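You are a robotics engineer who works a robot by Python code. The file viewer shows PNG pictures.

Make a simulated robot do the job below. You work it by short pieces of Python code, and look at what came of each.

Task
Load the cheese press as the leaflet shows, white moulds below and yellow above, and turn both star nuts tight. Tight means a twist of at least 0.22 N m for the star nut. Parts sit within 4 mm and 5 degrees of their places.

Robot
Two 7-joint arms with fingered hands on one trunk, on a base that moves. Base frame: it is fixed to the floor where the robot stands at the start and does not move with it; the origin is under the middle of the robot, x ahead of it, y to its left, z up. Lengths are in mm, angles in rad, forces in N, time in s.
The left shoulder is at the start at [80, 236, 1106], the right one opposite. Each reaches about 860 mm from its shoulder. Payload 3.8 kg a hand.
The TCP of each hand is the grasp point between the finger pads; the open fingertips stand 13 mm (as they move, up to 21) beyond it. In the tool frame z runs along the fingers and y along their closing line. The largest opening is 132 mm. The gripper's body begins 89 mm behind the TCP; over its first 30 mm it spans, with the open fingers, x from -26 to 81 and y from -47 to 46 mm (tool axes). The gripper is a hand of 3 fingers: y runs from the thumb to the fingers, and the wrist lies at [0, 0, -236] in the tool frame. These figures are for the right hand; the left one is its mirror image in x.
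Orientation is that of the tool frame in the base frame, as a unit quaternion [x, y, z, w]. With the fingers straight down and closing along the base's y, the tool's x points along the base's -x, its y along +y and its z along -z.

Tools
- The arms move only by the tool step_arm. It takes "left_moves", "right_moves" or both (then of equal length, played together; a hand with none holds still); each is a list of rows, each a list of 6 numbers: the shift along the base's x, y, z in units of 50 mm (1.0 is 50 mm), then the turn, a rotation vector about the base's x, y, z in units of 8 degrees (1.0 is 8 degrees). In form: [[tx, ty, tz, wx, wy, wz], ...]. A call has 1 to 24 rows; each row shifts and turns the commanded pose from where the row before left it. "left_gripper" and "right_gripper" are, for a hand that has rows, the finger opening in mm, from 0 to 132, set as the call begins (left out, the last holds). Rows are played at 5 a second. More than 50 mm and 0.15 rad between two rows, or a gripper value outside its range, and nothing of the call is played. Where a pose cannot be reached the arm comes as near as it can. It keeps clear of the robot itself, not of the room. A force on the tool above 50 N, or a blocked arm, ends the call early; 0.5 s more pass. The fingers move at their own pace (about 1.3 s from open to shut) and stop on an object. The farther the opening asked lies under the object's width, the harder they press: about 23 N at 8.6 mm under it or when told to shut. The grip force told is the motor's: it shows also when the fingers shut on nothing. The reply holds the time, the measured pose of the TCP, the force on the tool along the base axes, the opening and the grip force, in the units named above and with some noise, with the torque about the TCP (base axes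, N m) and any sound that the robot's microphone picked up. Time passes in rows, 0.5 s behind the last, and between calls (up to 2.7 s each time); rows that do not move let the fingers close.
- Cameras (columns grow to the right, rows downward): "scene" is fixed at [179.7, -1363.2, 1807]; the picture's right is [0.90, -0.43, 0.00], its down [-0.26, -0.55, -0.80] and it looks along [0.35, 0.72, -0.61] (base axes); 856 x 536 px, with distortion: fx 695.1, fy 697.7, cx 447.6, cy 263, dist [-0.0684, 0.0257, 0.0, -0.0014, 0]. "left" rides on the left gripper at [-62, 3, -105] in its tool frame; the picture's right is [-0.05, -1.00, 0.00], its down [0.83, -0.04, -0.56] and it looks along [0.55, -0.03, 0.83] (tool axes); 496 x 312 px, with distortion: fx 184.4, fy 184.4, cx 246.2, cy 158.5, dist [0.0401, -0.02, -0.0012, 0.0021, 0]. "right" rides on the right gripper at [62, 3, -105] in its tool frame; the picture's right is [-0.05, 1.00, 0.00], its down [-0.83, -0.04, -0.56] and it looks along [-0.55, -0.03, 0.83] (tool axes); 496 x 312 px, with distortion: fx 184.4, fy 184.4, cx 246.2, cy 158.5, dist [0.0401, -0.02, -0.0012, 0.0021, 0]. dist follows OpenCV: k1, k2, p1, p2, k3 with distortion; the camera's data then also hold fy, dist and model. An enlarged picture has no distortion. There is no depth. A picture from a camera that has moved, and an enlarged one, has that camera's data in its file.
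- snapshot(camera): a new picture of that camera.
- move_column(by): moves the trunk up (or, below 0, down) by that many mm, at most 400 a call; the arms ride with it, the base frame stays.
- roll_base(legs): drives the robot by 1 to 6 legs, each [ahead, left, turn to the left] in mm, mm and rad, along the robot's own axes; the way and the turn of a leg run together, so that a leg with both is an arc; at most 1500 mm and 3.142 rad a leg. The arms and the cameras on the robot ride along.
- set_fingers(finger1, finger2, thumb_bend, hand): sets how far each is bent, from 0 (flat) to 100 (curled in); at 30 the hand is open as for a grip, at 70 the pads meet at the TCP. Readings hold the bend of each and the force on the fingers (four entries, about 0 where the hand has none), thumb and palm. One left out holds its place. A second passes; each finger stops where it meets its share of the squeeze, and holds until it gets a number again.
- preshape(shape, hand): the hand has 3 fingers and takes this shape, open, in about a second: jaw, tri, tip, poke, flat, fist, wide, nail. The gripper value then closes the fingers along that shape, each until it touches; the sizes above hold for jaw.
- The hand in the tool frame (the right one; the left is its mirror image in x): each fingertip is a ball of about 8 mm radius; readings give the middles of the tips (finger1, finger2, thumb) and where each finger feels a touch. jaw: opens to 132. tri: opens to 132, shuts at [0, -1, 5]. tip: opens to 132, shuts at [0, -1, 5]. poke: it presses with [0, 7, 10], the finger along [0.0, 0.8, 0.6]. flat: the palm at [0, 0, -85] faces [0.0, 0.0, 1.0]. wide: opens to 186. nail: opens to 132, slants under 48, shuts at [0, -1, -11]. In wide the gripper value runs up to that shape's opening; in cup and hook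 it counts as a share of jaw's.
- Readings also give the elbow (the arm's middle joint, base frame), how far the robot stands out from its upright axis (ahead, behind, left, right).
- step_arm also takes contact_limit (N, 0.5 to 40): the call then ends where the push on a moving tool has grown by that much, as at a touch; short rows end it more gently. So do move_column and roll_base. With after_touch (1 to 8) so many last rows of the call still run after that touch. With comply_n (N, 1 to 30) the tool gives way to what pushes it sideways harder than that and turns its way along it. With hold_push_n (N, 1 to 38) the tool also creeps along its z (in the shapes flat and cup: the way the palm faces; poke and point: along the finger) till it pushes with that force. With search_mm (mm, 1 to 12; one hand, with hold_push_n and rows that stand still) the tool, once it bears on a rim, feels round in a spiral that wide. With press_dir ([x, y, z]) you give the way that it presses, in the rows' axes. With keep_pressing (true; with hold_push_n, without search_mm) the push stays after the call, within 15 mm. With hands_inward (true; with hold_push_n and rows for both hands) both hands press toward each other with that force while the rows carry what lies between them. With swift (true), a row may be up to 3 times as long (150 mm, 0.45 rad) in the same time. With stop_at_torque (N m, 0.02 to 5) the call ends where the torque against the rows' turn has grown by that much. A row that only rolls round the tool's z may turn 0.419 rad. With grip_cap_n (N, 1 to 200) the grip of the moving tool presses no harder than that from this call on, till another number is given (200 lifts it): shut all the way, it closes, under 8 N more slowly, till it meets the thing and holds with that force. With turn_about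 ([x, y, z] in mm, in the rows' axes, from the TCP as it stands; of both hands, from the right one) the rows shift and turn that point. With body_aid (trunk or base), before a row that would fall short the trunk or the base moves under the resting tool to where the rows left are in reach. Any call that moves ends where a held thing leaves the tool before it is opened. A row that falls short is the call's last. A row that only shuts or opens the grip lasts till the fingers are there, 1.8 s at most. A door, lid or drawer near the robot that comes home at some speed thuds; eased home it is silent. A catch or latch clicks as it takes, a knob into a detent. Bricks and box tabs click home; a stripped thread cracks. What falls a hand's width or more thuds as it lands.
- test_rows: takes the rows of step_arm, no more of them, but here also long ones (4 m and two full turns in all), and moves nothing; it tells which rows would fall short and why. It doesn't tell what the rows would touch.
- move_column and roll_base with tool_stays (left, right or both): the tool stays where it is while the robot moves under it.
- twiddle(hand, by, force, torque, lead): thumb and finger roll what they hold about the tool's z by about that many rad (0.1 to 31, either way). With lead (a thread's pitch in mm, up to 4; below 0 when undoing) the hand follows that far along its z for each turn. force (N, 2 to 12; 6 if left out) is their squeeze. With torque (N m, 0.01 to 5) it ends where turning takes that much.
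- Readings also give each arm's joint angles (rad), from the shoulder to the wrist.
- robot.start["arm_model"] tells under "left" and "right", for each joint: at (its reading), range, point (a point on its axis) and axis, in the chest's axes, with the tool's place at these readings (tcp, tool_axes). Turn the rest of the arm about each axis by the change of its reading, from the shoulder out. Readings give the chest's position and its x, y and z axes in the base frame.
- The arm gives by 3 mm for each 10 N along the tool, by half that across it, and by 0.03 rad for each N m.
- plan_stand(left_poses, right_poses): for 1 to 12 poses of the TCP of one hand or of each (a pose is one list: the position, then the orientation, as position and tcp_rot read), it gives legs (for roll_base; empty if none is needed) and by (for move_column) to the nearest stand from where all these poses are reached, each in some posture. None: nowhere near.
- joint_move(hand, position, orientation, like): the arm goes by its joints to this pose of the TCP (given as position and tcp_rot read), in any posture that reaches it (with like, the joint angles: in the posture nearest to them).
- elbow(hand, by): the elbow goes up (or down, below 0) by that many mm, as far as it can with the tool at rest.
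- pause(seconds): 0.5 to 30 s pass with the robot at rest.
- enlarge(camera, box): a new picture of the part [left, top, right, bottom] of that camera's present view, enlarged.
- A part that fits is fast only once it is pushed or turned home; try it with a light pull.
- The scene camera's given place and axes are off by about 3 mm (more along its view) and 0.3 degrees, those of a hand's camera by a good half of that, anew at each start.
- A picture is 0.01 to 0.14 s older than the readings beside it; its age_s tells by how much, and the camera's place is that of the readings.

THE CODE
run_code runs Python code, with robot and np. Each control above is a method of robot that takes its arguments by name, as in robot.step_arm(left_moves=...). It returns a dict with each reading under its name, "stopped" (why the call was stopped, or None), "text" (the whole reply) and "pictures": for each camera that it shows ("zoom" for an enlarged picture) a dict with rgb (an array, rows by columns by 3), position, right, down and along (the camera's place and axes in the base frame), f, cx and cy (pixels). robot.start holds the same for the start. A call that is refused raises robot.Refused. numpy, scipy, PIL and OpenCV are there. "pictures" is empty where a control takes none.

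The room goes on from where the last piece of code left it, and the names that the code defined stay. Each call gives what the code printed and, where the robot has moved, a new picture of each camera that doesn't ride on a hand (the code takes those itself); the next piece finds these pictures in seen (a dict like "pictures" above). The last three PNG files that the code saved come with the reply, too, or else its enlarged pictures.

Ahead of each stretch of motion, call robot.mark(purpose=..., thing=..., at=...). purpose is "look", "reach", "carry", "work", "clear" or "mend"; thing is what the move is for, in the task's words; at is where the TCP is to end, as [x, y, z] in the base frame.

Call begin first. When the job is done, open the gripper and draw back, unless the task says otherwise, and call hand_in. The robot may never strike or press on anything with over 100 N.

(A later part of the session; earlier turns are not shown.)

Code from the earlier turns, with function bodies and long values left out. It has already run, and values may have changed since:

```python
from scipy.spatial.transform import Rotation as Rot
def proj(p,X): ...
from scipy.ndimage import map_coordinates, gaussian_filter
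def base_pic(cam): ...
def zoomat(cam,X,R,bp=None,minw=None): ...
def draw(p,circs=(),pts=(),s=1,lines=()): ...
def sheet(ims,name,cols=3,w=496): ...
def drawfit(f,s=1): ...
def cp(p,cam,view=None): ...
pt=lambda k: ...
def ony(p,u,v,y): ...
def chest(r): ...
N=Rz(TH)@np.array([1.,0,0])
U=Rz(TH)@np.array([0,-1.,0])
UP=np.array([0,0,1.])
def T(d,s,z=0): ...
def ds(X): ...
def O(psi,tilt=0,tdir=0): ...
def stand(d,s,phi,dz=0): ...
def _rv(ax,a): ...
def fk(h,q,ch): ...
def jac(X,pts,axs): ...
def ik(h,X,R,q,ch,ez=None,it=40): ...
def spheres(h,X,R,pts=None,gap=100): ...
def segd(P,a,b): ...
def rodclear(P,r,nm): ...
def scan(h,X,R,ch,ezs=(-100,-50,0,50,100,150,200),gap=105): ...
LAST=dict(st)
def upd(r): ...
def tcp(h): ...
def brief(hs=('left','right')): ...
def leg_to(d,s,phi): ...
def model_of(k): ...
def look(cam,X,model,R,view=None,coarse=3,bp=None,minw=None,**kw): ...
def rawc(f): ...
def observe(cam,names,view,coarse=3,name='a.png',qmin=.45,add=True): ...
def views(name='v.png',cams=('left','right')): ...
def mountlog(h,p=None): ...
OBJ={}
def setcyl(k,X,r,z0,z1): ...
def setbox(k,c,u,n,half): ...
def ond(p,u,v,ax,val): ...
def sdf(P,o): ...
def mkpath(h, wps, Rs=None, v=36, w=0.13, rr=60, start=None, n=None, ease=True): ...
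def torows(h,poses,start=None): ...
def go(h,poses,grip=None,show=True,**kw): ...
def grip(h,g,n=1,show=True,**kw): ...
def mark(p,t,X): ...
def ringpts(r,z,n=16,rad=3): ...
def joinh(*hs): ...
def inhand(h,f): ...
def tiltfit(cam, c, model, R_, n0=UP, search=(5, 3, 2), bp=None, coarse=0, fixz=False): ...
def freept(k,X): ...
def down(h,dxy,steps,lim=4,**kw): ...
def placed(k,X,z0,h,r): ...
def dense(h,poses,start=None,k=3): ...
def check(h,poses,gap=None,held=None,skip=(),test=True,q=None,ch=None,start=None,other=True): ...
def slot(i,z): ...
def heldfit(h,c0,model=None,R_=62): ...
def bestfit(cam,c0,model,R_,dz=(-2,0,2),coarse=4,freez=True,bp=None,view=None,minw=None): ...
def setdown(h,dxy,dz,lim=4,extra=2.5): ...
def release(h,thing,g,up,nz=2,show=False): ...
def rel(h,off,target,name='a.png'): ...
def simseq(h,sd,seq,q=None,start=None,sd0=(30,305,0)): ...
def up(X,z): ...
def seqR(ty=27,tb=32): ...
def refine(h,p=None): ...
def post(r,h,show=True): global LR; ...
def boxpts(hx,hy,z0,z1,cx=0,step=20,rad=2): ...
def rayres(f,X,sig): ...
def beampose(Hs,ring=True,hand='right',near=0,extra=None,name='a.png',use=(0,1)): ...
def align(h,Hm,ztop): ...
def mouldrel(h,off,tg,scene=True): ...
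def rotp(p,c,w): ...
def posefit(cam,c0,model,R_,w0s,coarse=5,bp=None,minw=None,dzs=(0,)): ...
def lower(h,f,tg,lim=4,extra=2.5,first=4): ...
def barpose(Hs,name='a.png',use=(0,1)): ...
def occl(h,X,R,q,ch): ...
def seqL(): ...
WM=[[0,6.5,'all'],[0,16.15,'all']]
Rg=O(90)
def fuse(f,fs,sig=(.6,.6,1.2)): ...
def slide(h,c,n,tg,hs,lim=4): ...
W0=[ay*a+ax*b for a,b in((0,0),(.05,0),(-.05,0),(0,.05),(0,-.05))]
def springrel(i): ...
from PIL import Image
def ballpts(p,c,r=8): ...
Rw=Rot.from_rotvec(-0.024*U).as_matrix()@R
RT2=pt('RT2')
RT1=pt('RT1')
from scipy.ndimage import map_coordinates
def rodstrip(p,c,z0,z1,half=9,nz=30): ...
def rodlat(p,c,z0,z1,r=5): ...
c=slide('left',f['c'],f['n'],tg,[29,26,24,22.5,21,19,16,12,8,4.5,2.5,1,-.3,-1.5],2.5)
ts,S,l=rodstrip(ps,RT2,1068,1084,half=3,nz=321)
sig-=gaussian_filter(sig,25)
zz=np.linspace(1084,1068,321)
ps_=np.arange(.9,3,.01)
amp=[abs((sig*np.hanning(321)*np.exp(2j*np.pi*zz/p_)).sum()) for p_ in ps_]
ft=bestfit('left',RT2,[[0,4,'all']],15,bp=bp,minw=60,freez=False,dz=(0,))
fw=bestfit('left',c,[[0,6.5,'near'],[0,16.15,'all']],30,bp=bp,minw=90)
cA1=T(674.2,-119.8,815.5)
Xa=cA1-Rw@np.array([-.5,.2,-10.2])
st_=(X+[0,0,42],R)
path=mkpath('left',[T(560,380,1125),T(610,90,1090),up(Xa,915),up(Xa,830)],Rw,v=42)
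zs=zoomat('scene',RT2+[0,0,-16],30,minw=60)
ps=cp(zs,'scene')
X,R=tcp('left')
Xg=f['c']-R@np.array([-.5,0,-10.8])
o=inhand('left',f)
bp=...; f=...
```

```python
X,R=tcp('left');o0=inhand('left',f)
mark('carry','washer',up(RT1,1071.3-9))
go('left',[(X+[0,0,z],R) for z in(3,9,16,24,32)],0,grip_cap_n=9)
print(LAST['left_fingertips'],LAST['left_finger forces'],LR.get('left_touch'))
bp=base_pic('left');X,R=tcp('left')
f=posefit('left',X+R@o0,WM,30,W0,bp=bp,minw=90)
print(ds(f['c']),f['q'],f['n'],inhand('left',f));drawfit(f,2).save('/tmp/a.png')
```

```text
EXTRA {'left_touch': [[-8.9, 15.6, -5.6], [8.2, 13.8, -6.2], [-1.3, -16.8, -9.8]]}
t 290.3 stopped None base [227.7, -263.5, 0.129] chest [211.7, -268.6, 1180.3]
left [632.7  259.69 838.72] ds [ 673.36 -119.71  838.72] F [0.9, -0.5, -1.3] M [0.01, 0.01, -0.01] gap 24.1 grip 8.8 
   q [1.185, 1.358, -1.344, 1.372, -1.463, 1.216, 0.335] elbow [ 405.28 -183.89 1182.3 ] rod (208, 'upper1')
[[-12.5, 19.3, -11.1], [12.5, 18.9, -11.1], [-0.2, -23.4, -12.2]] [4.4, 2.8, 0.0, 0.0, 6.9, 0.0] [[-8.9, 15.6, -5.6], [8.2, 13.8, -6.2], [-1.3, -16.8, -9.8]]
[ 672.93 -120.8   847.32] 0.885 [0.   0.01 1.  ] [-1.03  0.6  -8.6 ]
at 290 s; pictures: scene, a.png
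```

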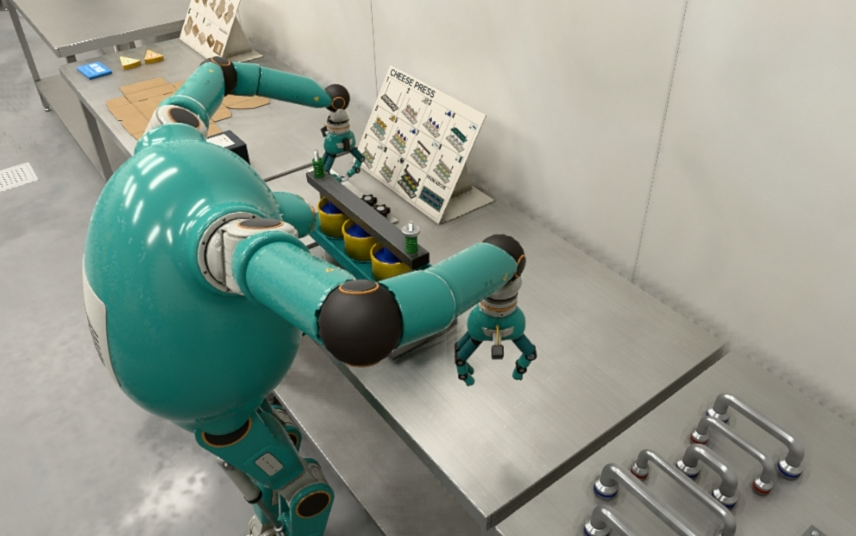

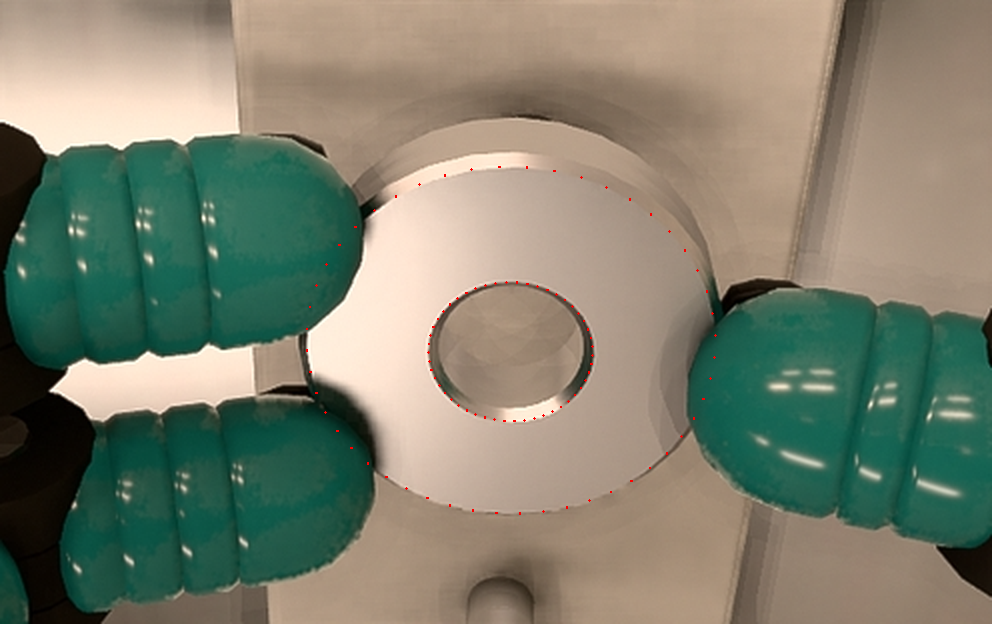

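```python
oW=inhand('left',f)
Rl=Rot.from_rotvec(np.cross(f['n'],UP)).as_matrix()@R
Xh1=RT1+[0,0,8+8]-Rl@oW
P_,r_=ringpts(17,0,12,4);heldW=(P_+oW+[0,0,4],r_)
path=mkpath('left',[up(X,930),T(560,20,1150),Xh1+[0,0,28],Xh1],Rl,v=36)
check('left',path,held=heldW,skip=('A1',));print(ds(Xh1))
```

```text
left 48 rows; ikerr 0.0 q [ 1.74  1.43 -1.1   2.28 -1.11  1.65  1.35] elbow [ 404.7  -165.26 1295.3 ] | [(8, 'rod1', 'dist', 47), (20, 'S1', 'dist', 47), (24, 'board', 'dist', 0), (30, 'table', 'dist', 0)]
   16 rows: every row is in reach
[ 489.81  118.11 1094.98]
at 290 s; pictures: scene
```

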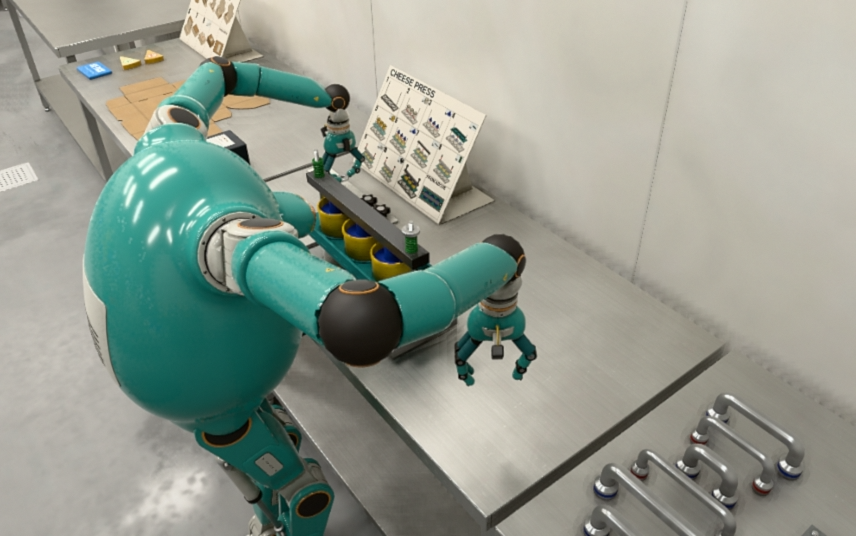

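```python
go('left',path)
print(LAST['left_fingertips'],LAST['left_finger forces'],LR.get('left_touch'))
bp=base_pic('left');X,R=tcp('left')
f=posefit('left',X+R@oW,WM,30,W0,bp=bp,minw=90)
print(ds(f['c']),f['q'],f['n'],inhand('left',f))
pl=cp(f['raw'],'left')
zs=zoomat('scene',RT1+[0,0,4],30,minw=60);ps=cp(zs,'scene')
o,rr,ls,im1=rodlat(ps,RT1,1066,1077)
o2,rr2,ll,im2=rodlat(pl,RT1,1054,1061);print('hand rod lat',o2,rr2,ds(ll),'washer lat',(f['c']-RT1)@ll)
try:
    fs=bestfit('scene',f['c'],WM,30,minw=60,dz=(0,),freez=False);print('scene washer',ds(fs['c']),fs['q'])
    print('scene rod lat',o,rr,ds(ls),'washer lat',(fs['c']-RT1)@ls);b=drawfit(fs)
except Exception as e: print(e);b=draw(ps)
a=draw(pl,s=2,lines=[(up(RT1+k*5*ll,1040),up(RT1+k*5*ll,1087)) for k in(-1,1)],circs=[(f['c'],16.15),(f['c'],6.5)])
sheet([a,b,im2,im1],'/tmp/a.png',cols=2,w=722)
```

```text
EXTRA {'left_touch': [[-8.7, 13.5, -4.9], [7.7, 12.4, -5.5], [-2.3, -17.1, -8.6]]}
t 293.8 stopped None base [227.8, -263.4, 0.129] chest [210.4, -267.0, 1179.9]
left [ 504.66  -12.99 1095.6 ] ds [ 490.44  119.64 1095.6 ] F [0.4, -0.1, 0.2] M [0.0, 0.01, -0.01] gap 24.1 grip 9.0 
   q [1.731, 1.421, -1.093, 2.271, -1.112, 1.66, 1.365] elbow [ 405.86 -161.56 1294.8 ] rod (8, 'dist1')
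[[-12.5, 19.3, -11.1], [12.5, 18.9, -11.1], [-0.2, -23.4, -12.2]] [5.3, 2.6, 0.0, 0.1, 7.2, 0.0] [[-8.7, 13.5, -4.9], [7.7, 12.4, -5.5], [-2.3, -17.1, -8.6]]
[ 490.42  118.76 1104.18] 0.87 [ 0.04 -0.    1.  ] [-0.88  0.2  -8.58]
hand rod lat -1.900000000000004 4.5 [-1.    0.02  0.  ] washer lat -1.043130301729031
scene washer [ 489.95  118.75 1104.18] 0.565
scene rod lat 0.09999999999998899 4.699999999999999 [0.9  0.43 0.  ] washer lat 1.274002247070695
at 294 s; pictures: scene, a.png
```

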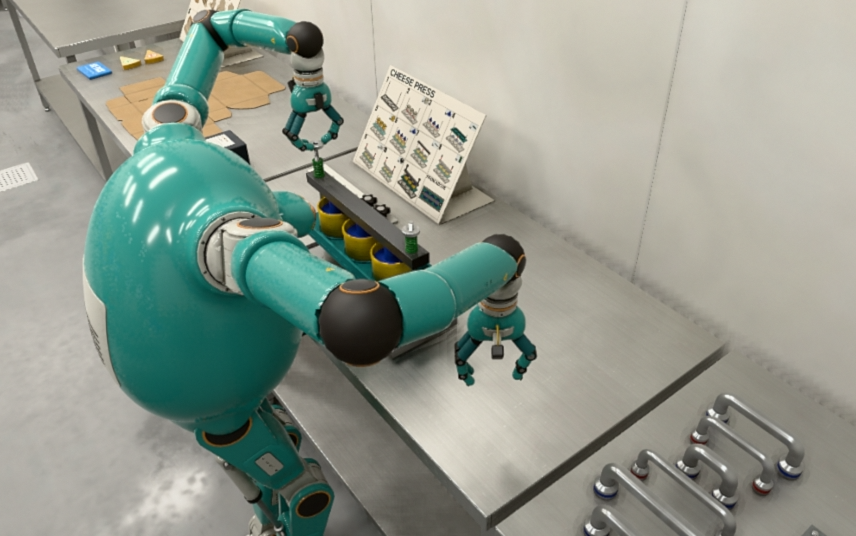

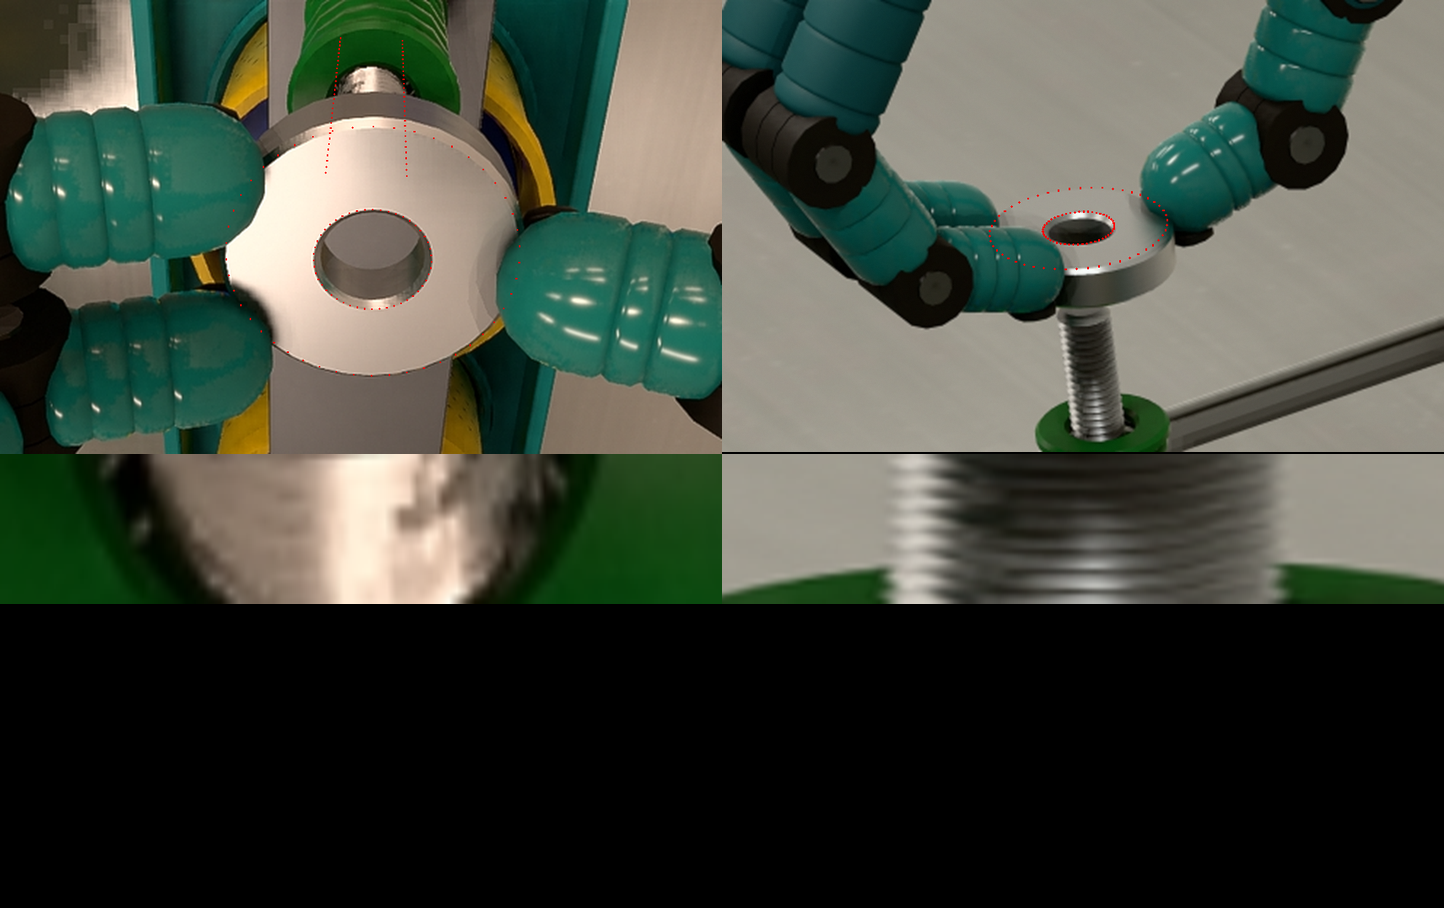

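```python
tg=up(f['c']-.7*N-1.5*U,1071.3)
c=slide('left',f['c'],f['n'],tg,[30,27,24.5,22.7,21,19,16,12,8,4.5,2.5,1,-.3,-1.5],2.5)
print(ds(c),LAST['left_fingertips'],LAST['left_finger forces'])
bp=base_pic('left');X,R=tcp('left')
z=zoomat('left',c,30,cp(bp,'left'),minw=90);a=Image.fromarray(z['rgb'])
zs=zoomat('scene',c,30,minw=60);ps=cp(zs,'scene')
sheet([a,draw(ps,circs=[(up(RT1,1071.3),16.15),(RT1,4)])],'/tmp/a.png',cols=2,w=722)
```

```text
EXTRA {'left_touch': [[-6.8, 13.2, -5.3], [7.1, 13.4, -4.9], [-2.1, -17.3, -4.2]], 'stopped in row 13 (left hand)': "the force on the tool changed by as much as was asked; the commanded pose now lies on the row's line, as far along as the tool got"}
t 297.0 stopped stopped in row 13 (left hand): the force on the tool changed by as much as was asked; the commanded pose now lies on the row's line, as far along as the tool got base [227.8, -263.5, 0.129] chest [213.3, -268.1, 1179.7]
left [ 504.44  -11.5  1064.1 ] ds [ 490.55  118.14 1064.1 ] F [0.8, 0.0, 0.3] M [0.01, 0.02, -0.01] gap 24.1 grip 8.8 
   q [1.705, 1.452, -1.143, 2.351, -1.206, 1.571, 1.381] elbow [ 403.56 -169.83 1286.3 ] rod (8, 'dist1')
[ 490.19  117.2  1072.67] [[-12.5, 19.3, -11.1], [12.5, 18.9, -11.1], [-0.2, -23.4, -12.2]] [5.4, 2.9, 0.1, 0.1, 8.2, 0.0]
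at 297 s; pictures: scene, a.png
```

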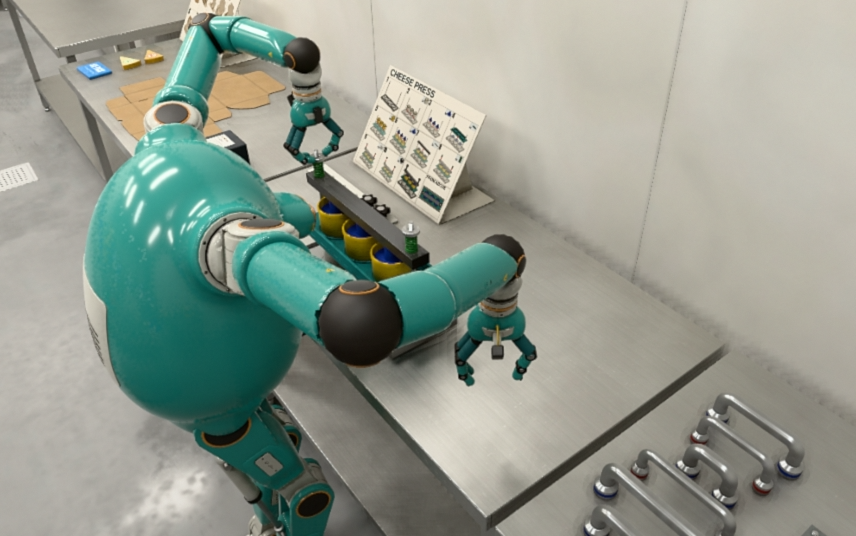

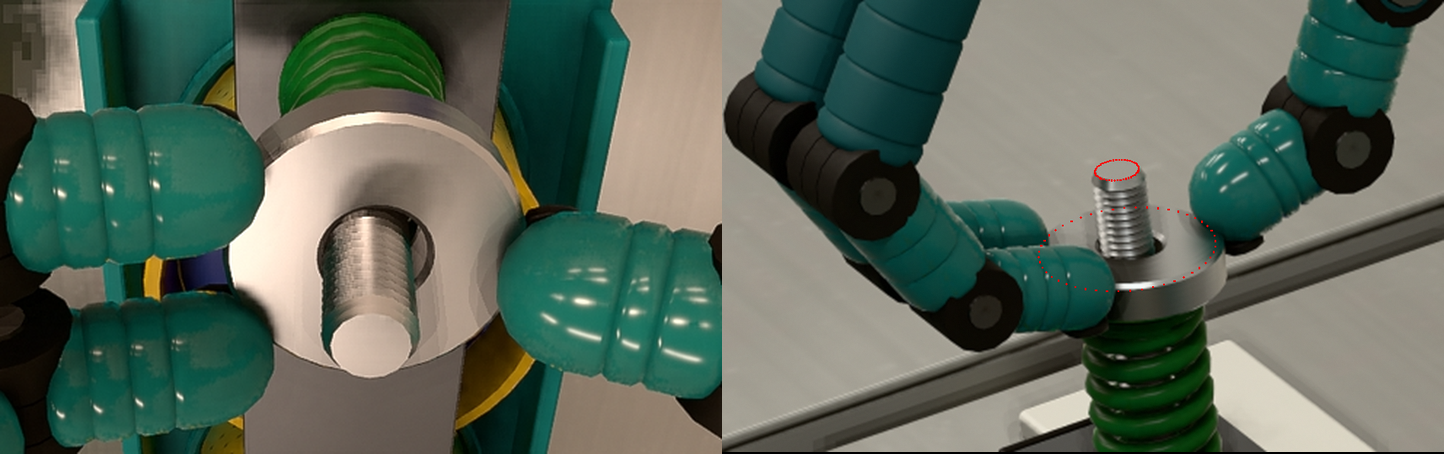

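```python
print(ds(pt('N1')),ds(pt('N2')))
zs=zoomat('scene',(pt('N1')+pt('N2'))/2-[0,0,10],70,minw=60);ps=cp(zs,'scene')
def topview(p,c,half=35,res=.1):
    g=np.arange(-half,half,res);A,B=np.meshgrid(g,-g);P=c+A.reshape(-1,1)*U+B.reshape(-1,1)*N
    uv=proj(p,P);img=np.asarray(p['rgb'],float)
    return np.stack([map_coordinates(img[...,k],[uv[:,1],uv[:,0]],order=1,mode='nearest') for k in range(3)],1).reshape(len(g),len(g),3)
def gam(a,g=.55): return Image.fromarray((255*(np.asarray(a,float)/255)**g).astype('uint8'))
sheet([gam(topview(ps,pt('N1'))),gam(topview(ps,pt('N2'))),gam(ps['rgb'])],'/tmp/a.png',cols=3,w=500)
z=robot.enlarge(camera='scene',box=[370,140,480,225])['pictures']['zoom'];Image.fromarray(z['rgb']).save('/tmp/b.png')
Xr,Rr=tcp('right');z=zoomat('scene',Xr+[0,0,30],80);Image.fromarray(z['rgb']).save('/tmp/c.png')
```

```text
[674.06   4.86 838.08] [674.07  66.91 838.08]
at 297 s; pictures: a.png, b.png, c.png
```

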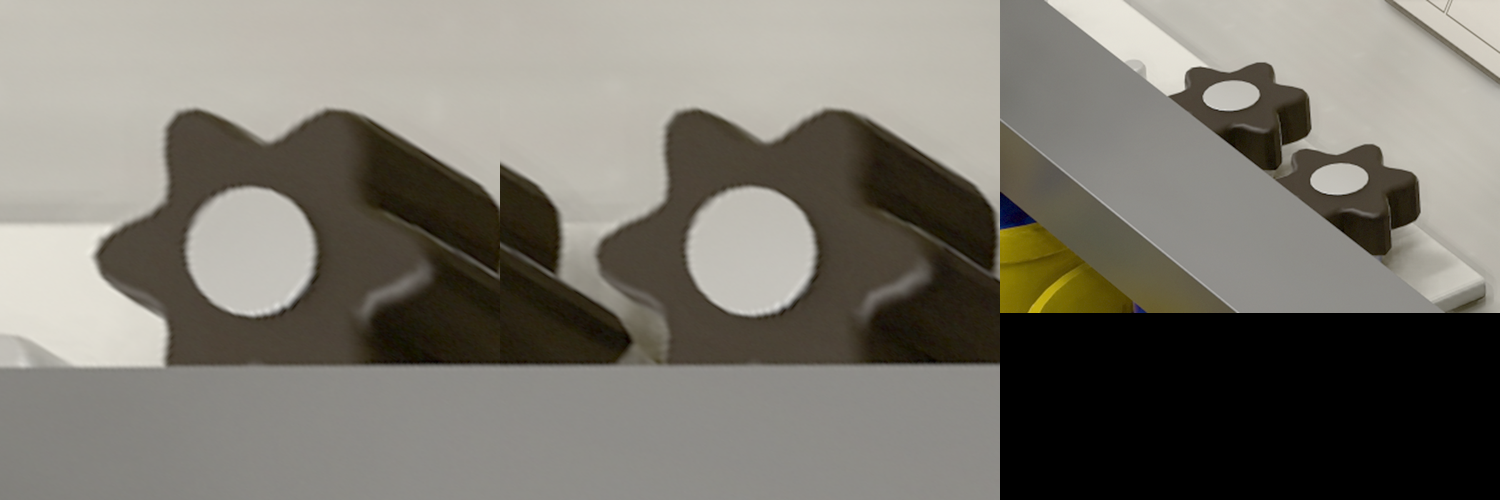

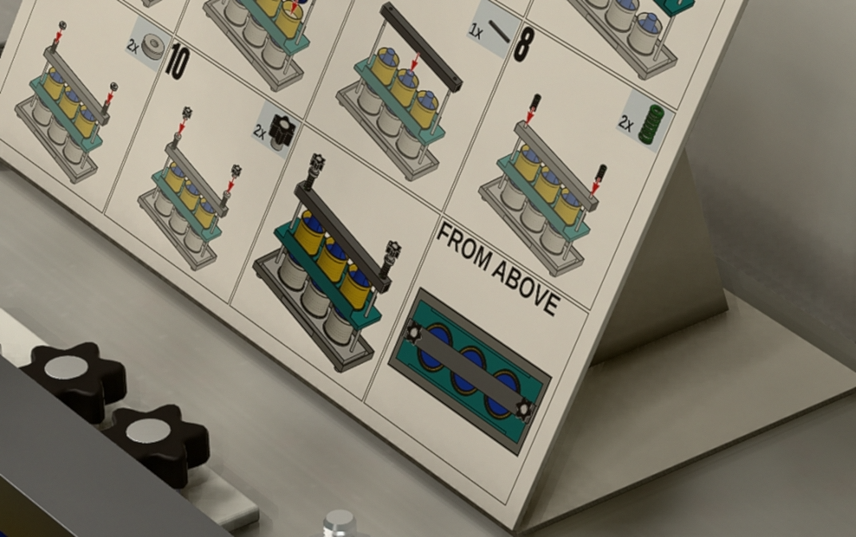

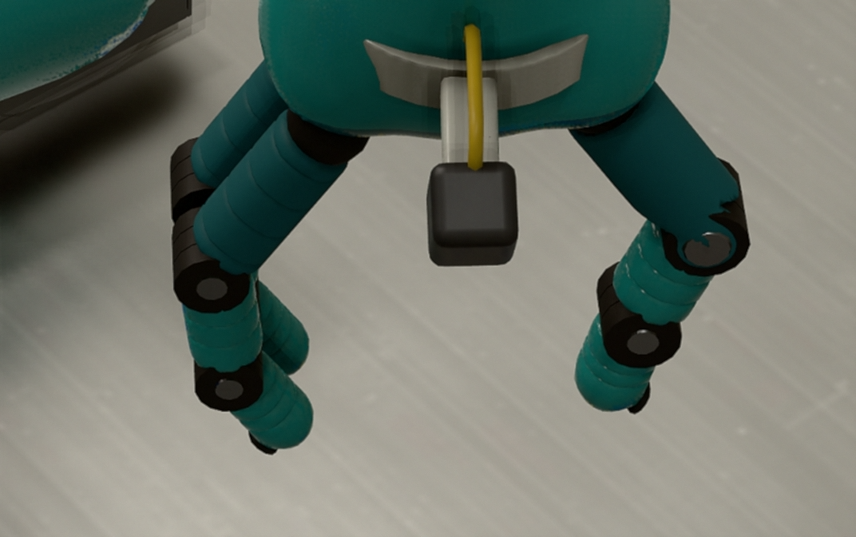

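```python
setcyl('A1',RT1,17,1063.3,1071.3)
X,R=tcp('left')
cN=pt('N2');Xn=up(cN,835)
st_=(X+[0,0,48],R)
path=mkpath('left',[T(570,50,1110),up(Xn,960),up(Xn,858)],Rg,v=42,start=st_)
check('left',path,gap=100,start=st_,test=False)
check('left',path,gap=54,start=st_,test=False)
```

```text
left 33 rows; ikerr 0.0 q [ 1.35  1.14 -1.36  1.62 -1.61  1.3   0.86] elbow [ 464.12 -130.46 1174.19] | [(20, 'rod1', 'dist', 4), (24, 'A1', 'dist', 6), (28, 'N2', 'dist', 32), (33, 'S1', 'dist', 6), (43, 'press', 'dist', 32), (43, 'table', 'dist', 32)]
left 33 rows; ikerr 0.0 q [ 1.35  1.14 -1.36  1.62 -1.61  1.3   0.86] elbow [ 464.12 -130.46 1174.19] | [(10, 'N2', 'dist', 32), (11, 'rod1', 'dist', 3), (26, 'A1', 'dist', 4), (31, 'N1', 'dist', 32), (34, 'S1', 'dist', 3), (38, 'board', 'dist', 32), (43, 'table', 'dist', 32)]
at 297 s; pictures: none, as the robot has not moved
```

```python
mark('clear','washer',X+[0,0,48])
r=upd(robot.preshape(shape='jaw',hand='left'));post(r,'left')
print(LAST['left_fingertips'])
X,R=tcp('left')
go('left',mkpath('left',[X+[0,0,48]],R,v=40,n=2),show=False)
mark('reach','star nut',Xn)
path=mkpath('left',[T(570,50,1110),up(Xn,960),up(Xn,858)],Rg,v=42)
go('left',path,54)
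bp=base_pic('left')
NM=[[0,9,'all']]
f=bestfit('left',cN,NM,36,bp=bp,minw=90);print(ds(f['c']),f['q'],inhand('left',f))
pl=cp(f['raw'],'left')
zs=zoomat('scene',RT1+[0,0,-16],30,minw=60);ps=cp(zs,'scene')
sheet([gam(drawfit(f,2)),gam(topview(pl,f['c'])),draw(ps,circs=[(up(RT1,1071.3),16.15),(RT1,4)])],'/tmp/a.png',cols=2,w=700)
```

```text
t 297.9 stopped None base [227.7, -263.5, 0.129] chest [213.3, -268.1, 1179.7]
left [ 504.26  -11.62 1063.9 ] ds [ 490.34  118.22 1063.9 ] F [0.5, 0.1, 0.1] M [-0.01, 0.01, 0.01] gap 126.8 grip 0.1 
   q [1.703, 1.452, -1.143, 2.351, -1.206, 1.571, 1.381] elbow [ 403.56 -169.83 1286.3 ] rod (45, 'prox1')
[[-11.5, 68.7, 6.2], [12.1, 71.9, 6.1], [0.1, -72.2, 4.9]]
t 301.4 stopped None base [227.8, -263.5, 0.129] chest [212.9, -268.1, 1180.2]
left [674.26  78.89 856.08] ds [675.66  65.79 856.08] F [0.8, -0.7, -0.2] M [-0.03, 0.0, -0.01] gap 53.4 grip 0.0 
   q [1.34, 1.127, -1.36, 1.604, -1.604, 1.3, 0.846] elbow [ 463.   -130.65 1172.5 ] rod (118, 'fore1')
[673.99  65.85 836.87] 1.0 [-0.03  1.66 19.21]
at 301 s; pictures: scene, a.png
```

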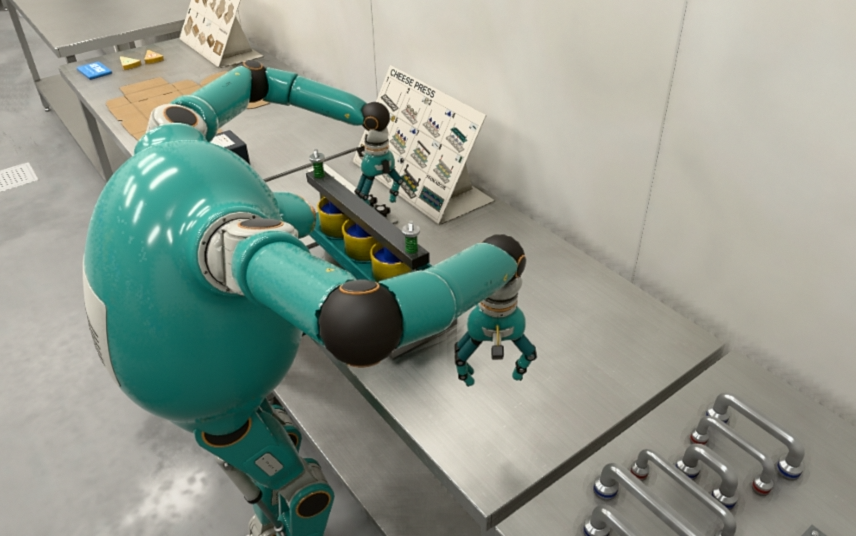

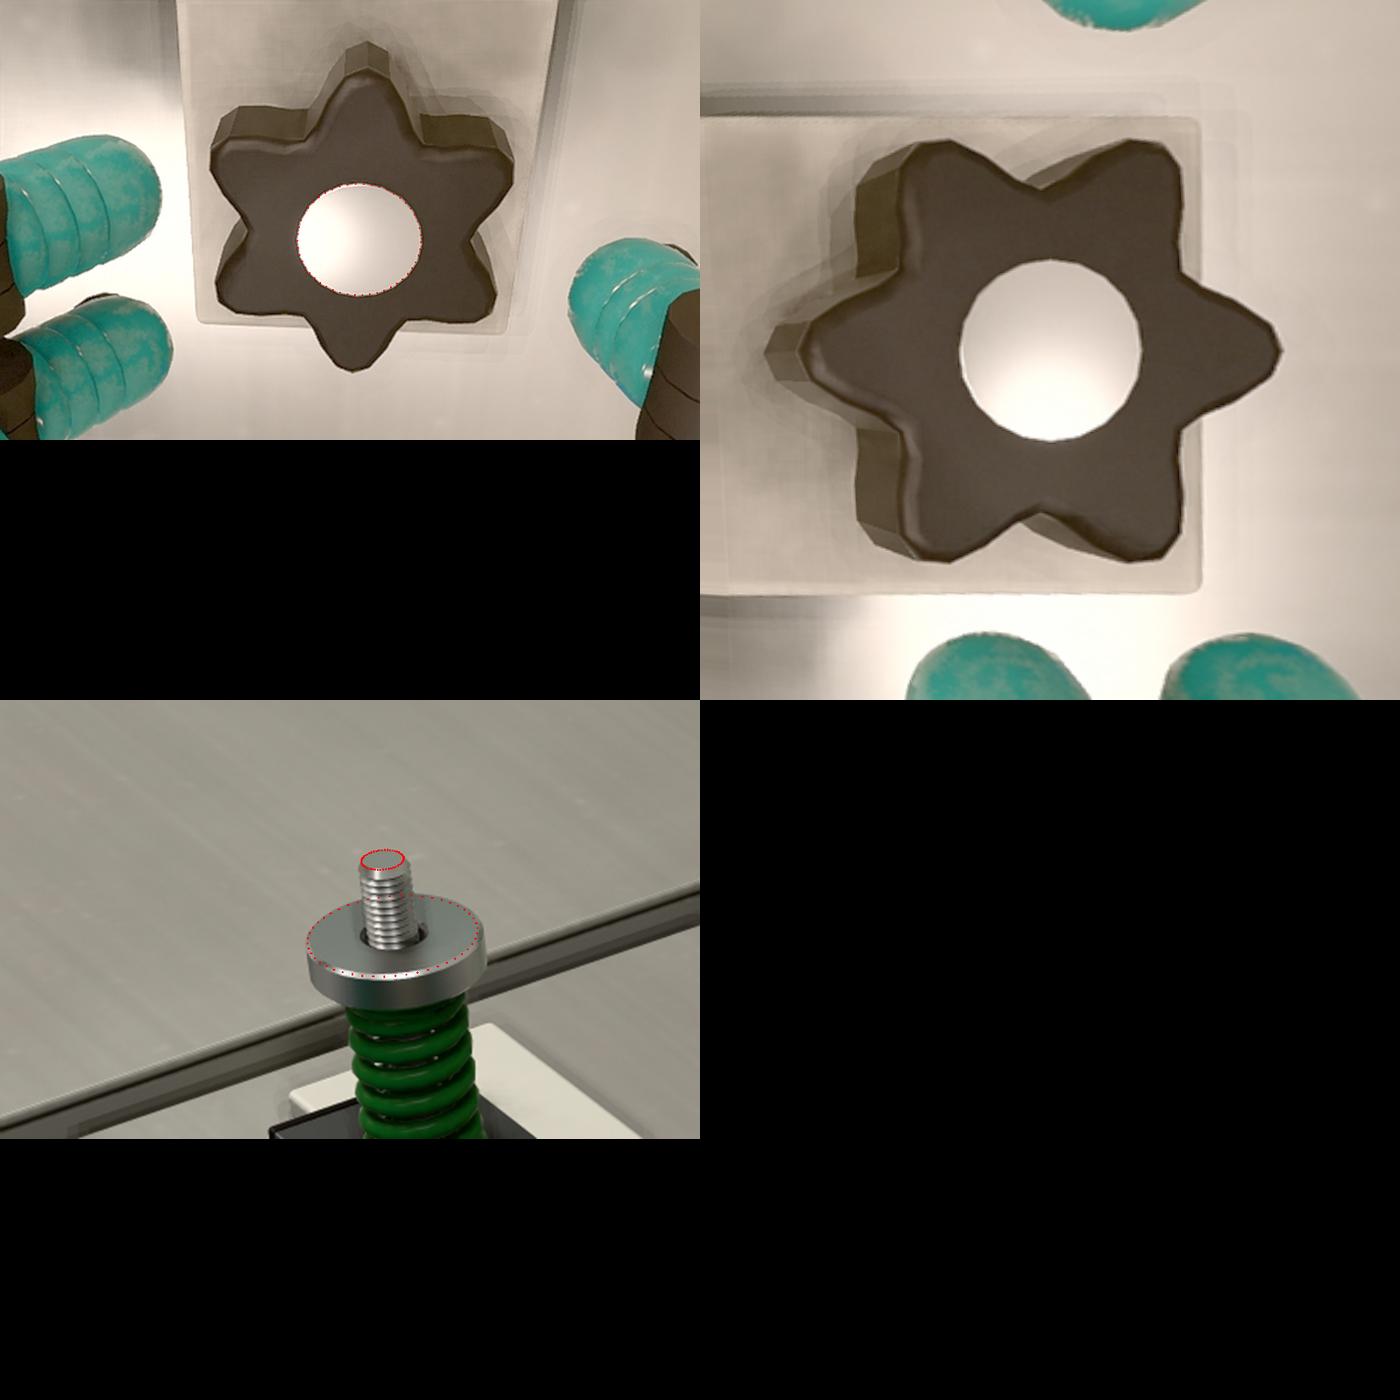

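```python
X,R=tcp('left')
Xg=up(f['c'],X[2]-23)
go('left',[(Xg+[0,0,z],Rg) for z in(15,7,2,0)],show=False)
bp=base_pic('left')
f=bestfit('left',f['c'],NM,36,bp=bp,minw=90);o=inhand('left',f);print(ds(f['c']),f['q'],o)
gam(drawfit(f,2)).save('/tmp/a.png')
```

```text
[673.97  66.27 836.97] 1.0 [ 0.23 -0.49 -3.41]
at 302 s; pictures: scene, a.png
```

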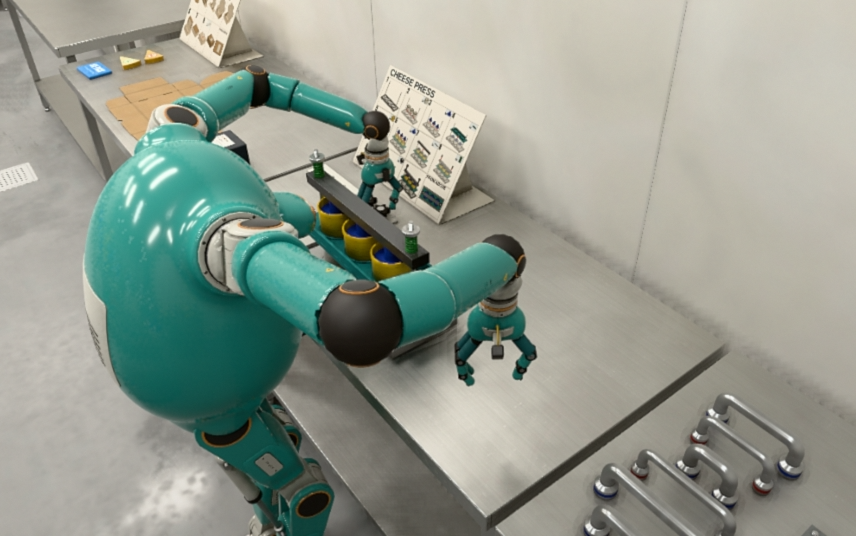

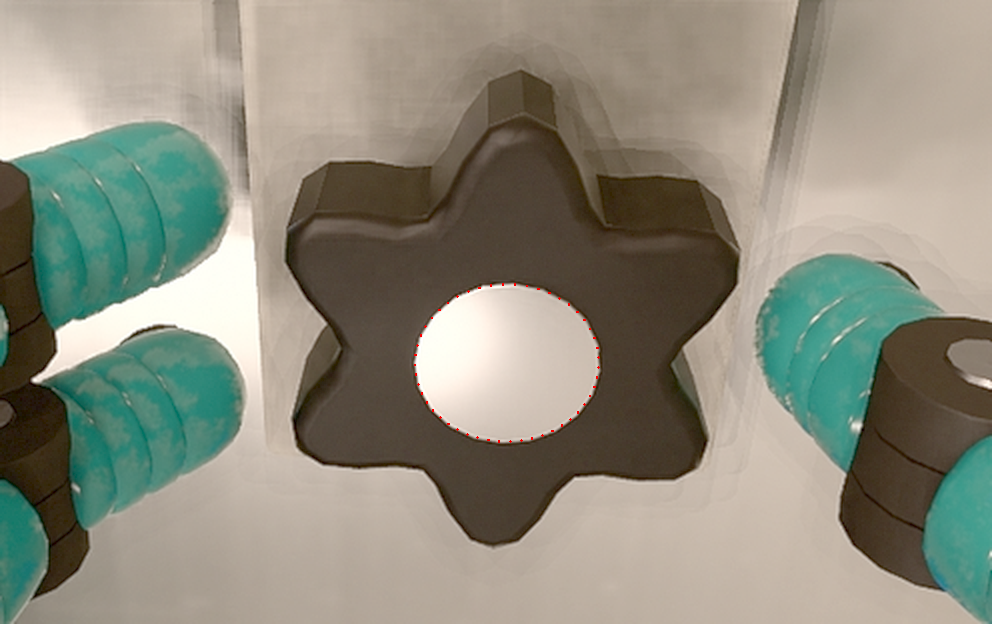

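```python
ref0=f
grip('left',0,3,grip_cap_n=7)
print(LAST['left_fingertips'],LAST['left_finger forces'],LR.get('left_touch'))
bp=base_pic('left')
f=bestfit('left',f['c'],NM,36,bp=bp,minw=90);o=inhand('left',f);print(ds(f['c']),f['q'],o)
gam(drawfit(f,2)).save('/tmp/a.png')
```

```text
EXTRA {'left_mean force': [0.38, -0.04, 0.19], 'left_touch': [[-11.8, 22.0, 5.0], [11.0, 22.0, 5.6], [-1.1, -23.2, 4.3]], 'right_mean force': [-0.11, -0.09, -0.07]}
t 304.0 stopped None base [227.8, -263.5, 0.129] chest [212.9, -268.2, 1180.2]
left [672.73  78.07 833.88] ds [673.99  66.27 833.88] F [1.3, -0.6, -0.4] M [0.01, -0.01, -0.04] gap 39.5 grip 6.8 
   q [1.311, 1.103, -1.375, 1.588, -1.639, 1.269, 0.859] elbow [ 462.87 -126.28 1158.9 ] rod (113, 'fore1')
[[-12.5, 28.2, 6.0], [12.5, 27.6, 5.3], [0.4, -29.3, 3.5]] [3.0, 2.9, 0.0, 0.0, 6.7, 0.0] [[-11.8, 22.0, 5.0], [11.0, 22.0, 5.6], [-1.1, -23.2, 4.3]]
[672.6   66.23 837.03] 1.0 [-0.06  1.39 -3.15]
at 304 s; pictures: scene, a.png
```

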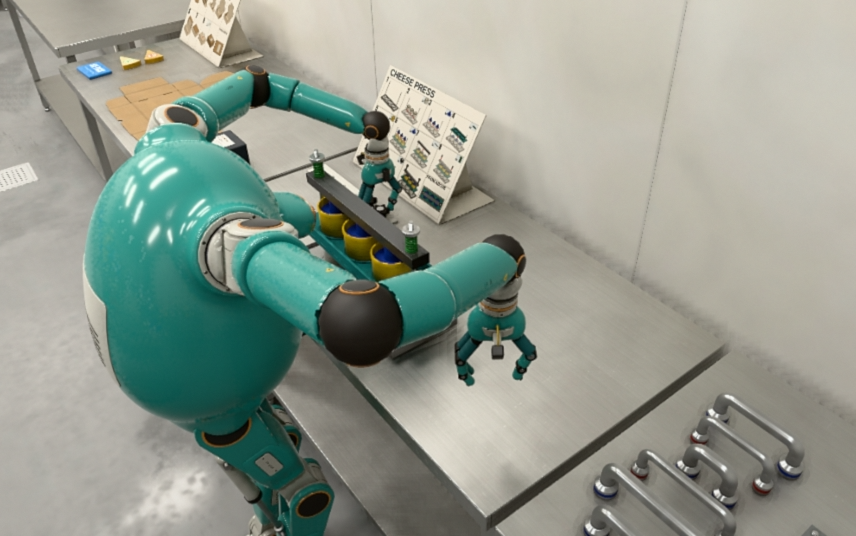

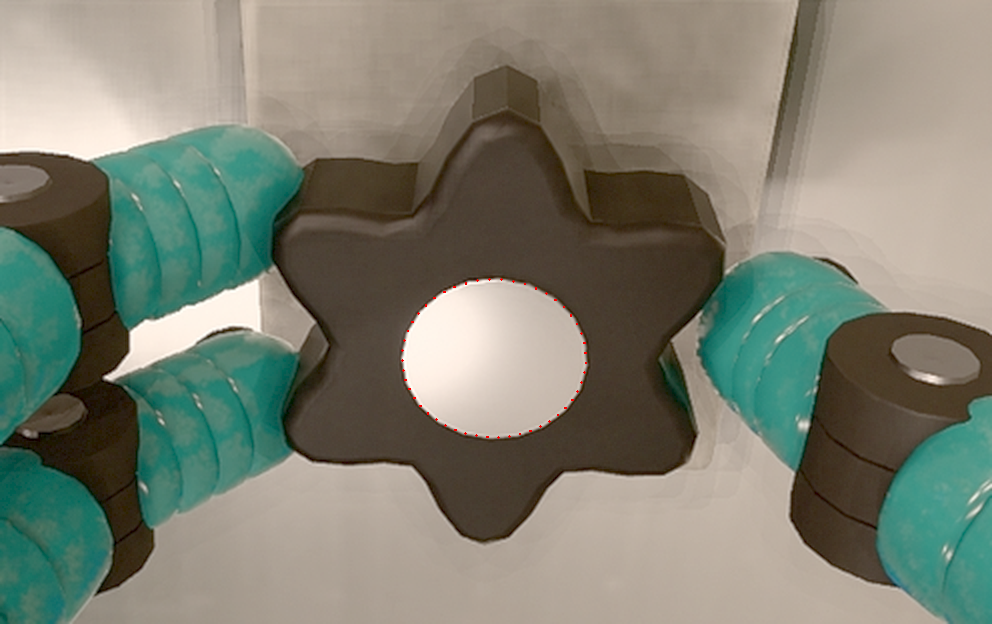

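```python
X,R=tcp('left');oN=inhand('left',f);HN=f['c'][2]-807.5;print(HN)
Xh2=RT2+[0,0,8+HN]-Rg@oN
P1,r1=ringpts(24,9,12,8);P2,r2=ringpts(11,HN-5,6,5);heldN=(np.vstack([P1,P2])+oN,np.r_[r1,r2])
path=mkpath('left',[up(X,960),T(610,130,1155),T(520,420,1170),Xh2+[0,0,22],Xh2],Rg,v=40)
check('left',path,held=heldN,skip=('N2',));print(ds(Xh2))
for row in([0,0,0,0,0,2.9],[.01,0,0,0,0,2.9],[0,0,-.002,0,0,2.9]):
    try: print(robot.test_rows(left_moves=[row])['text'][:200])
    except Exception as e: print('R',e)
```

```text
29.530316035849182
left 60 rows; ikerr 0.0 q [ 2.13  0.3  -1.24  1.41 -1.19  1.64  1.67] elbow [ 493.81  179.88 1326.  ] | [(7, 'board', 'held', 0), (8, 'rod2', 'held', 59), (13, 'N1', 'held', 1), (13, 'table', 'held', 0), (24, 'A2', 'held', 59), (32, 'S2', 'held', 59)]
   20 rows: every row is in reach
[ 491.5   477.13 1121.97]
every row is in reach
left fingertips at the last pose, as now bent (base frame): [[643.0, 70.0, 828.0], [657.0, 51.0, 829.0], [696.0, 94.0, 830.0]]
every row is in reach
left fingertips at the last pose, as now bent (base frame): [[643.0, 70.0, 828.0], [657.0, 51.0, 829.0], [697.0, 94.0, 830.0]]
every row is in reach
left fingertips at the last pose, as now bent (base frame): [[643.0, 70.0, 828.0], [657.0, 51.0, 829.0], [696.0, 94.0, 830.0]]
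at 304 s; pictures: scene
```

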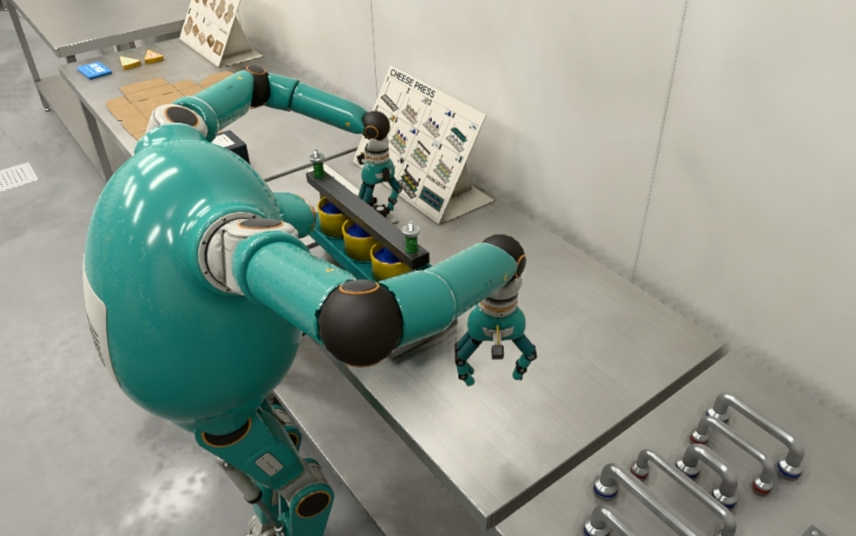

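```python
mark('carry','star nut',Xh2-[0,0,11])
path=[(X+[0,0,z],R) for z in(2,9,22)]+mkpath('left',[up(X,960),T(610,130,1155),T(520,420,1170),Xh2+[0,0,22],Xh2],Rg,v=40,start=(X+[0,0,22],R))
print(len(path))
go('left',path,0,grip_cap_n=16)
print(LAST['left_fingertips'],LAST['left_finger forces'],LR.get('left_touch'))
bp=base_pic('left');X,R=tcp('left')
fprev=f
f=bestfit('left',X+R@oN,NM,40,bp=bp,minw=90);o=inhand('left',f);print(ds(f['c']),f['q'],o)
pl=cp(f['raw'],'left')
zs=zoomat('scene',RT2+[0,0,15],38,minw=60);ps=cp(zs,'scene')
gam(drawfit(f,2)).save('/tmp/a.png')
gam(draw(ps,circs=[(f['c'],9),(f['c']-[0,0,HN],11),(RT2,4)])).save('/tmp/b.png')
```

```text
22
EXTRA {'left_touch': [[-12.4, 20.6, 4.7], [11.2, 20.1, 4.5], [1.0, -20.6, 4.2]]}
t 308.9 stopped None base [227.8, -263.4, 0.129] chest [213.3, -267.5, 1178.3]
left [ 581.09 -362.79 1122.84] ds [ 491.01  477.7  1122.84] F [-0.3, 0.2, -1.1] M [-0.02, 0.0, -0.01] gap 36.6 grip 15.9 
   q [2.138, 0.297, -1.237, 1.398, -1.19, 1.649, 1.677] elbow [ 494.53  182.14 1326.  ] rod (28, 'dist2')
[[-12.5, 25.9, 5.1], [11.9, 25.7, 5.0], [-0.1, -27.2, 4.3]] [7.4, 6.3, 0.1, 0.1, 14.6, 0.1] [[-12.4, 20.6, 4.7], [11.2, 20.1, 4.5], [1.0, -20.6, 4.2]]
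[ 491.53  476.32 1124.86] 1.0 [-1.38 -0.53 -2.01]
at 309 s; pictures: scene, a.png, b.png
```

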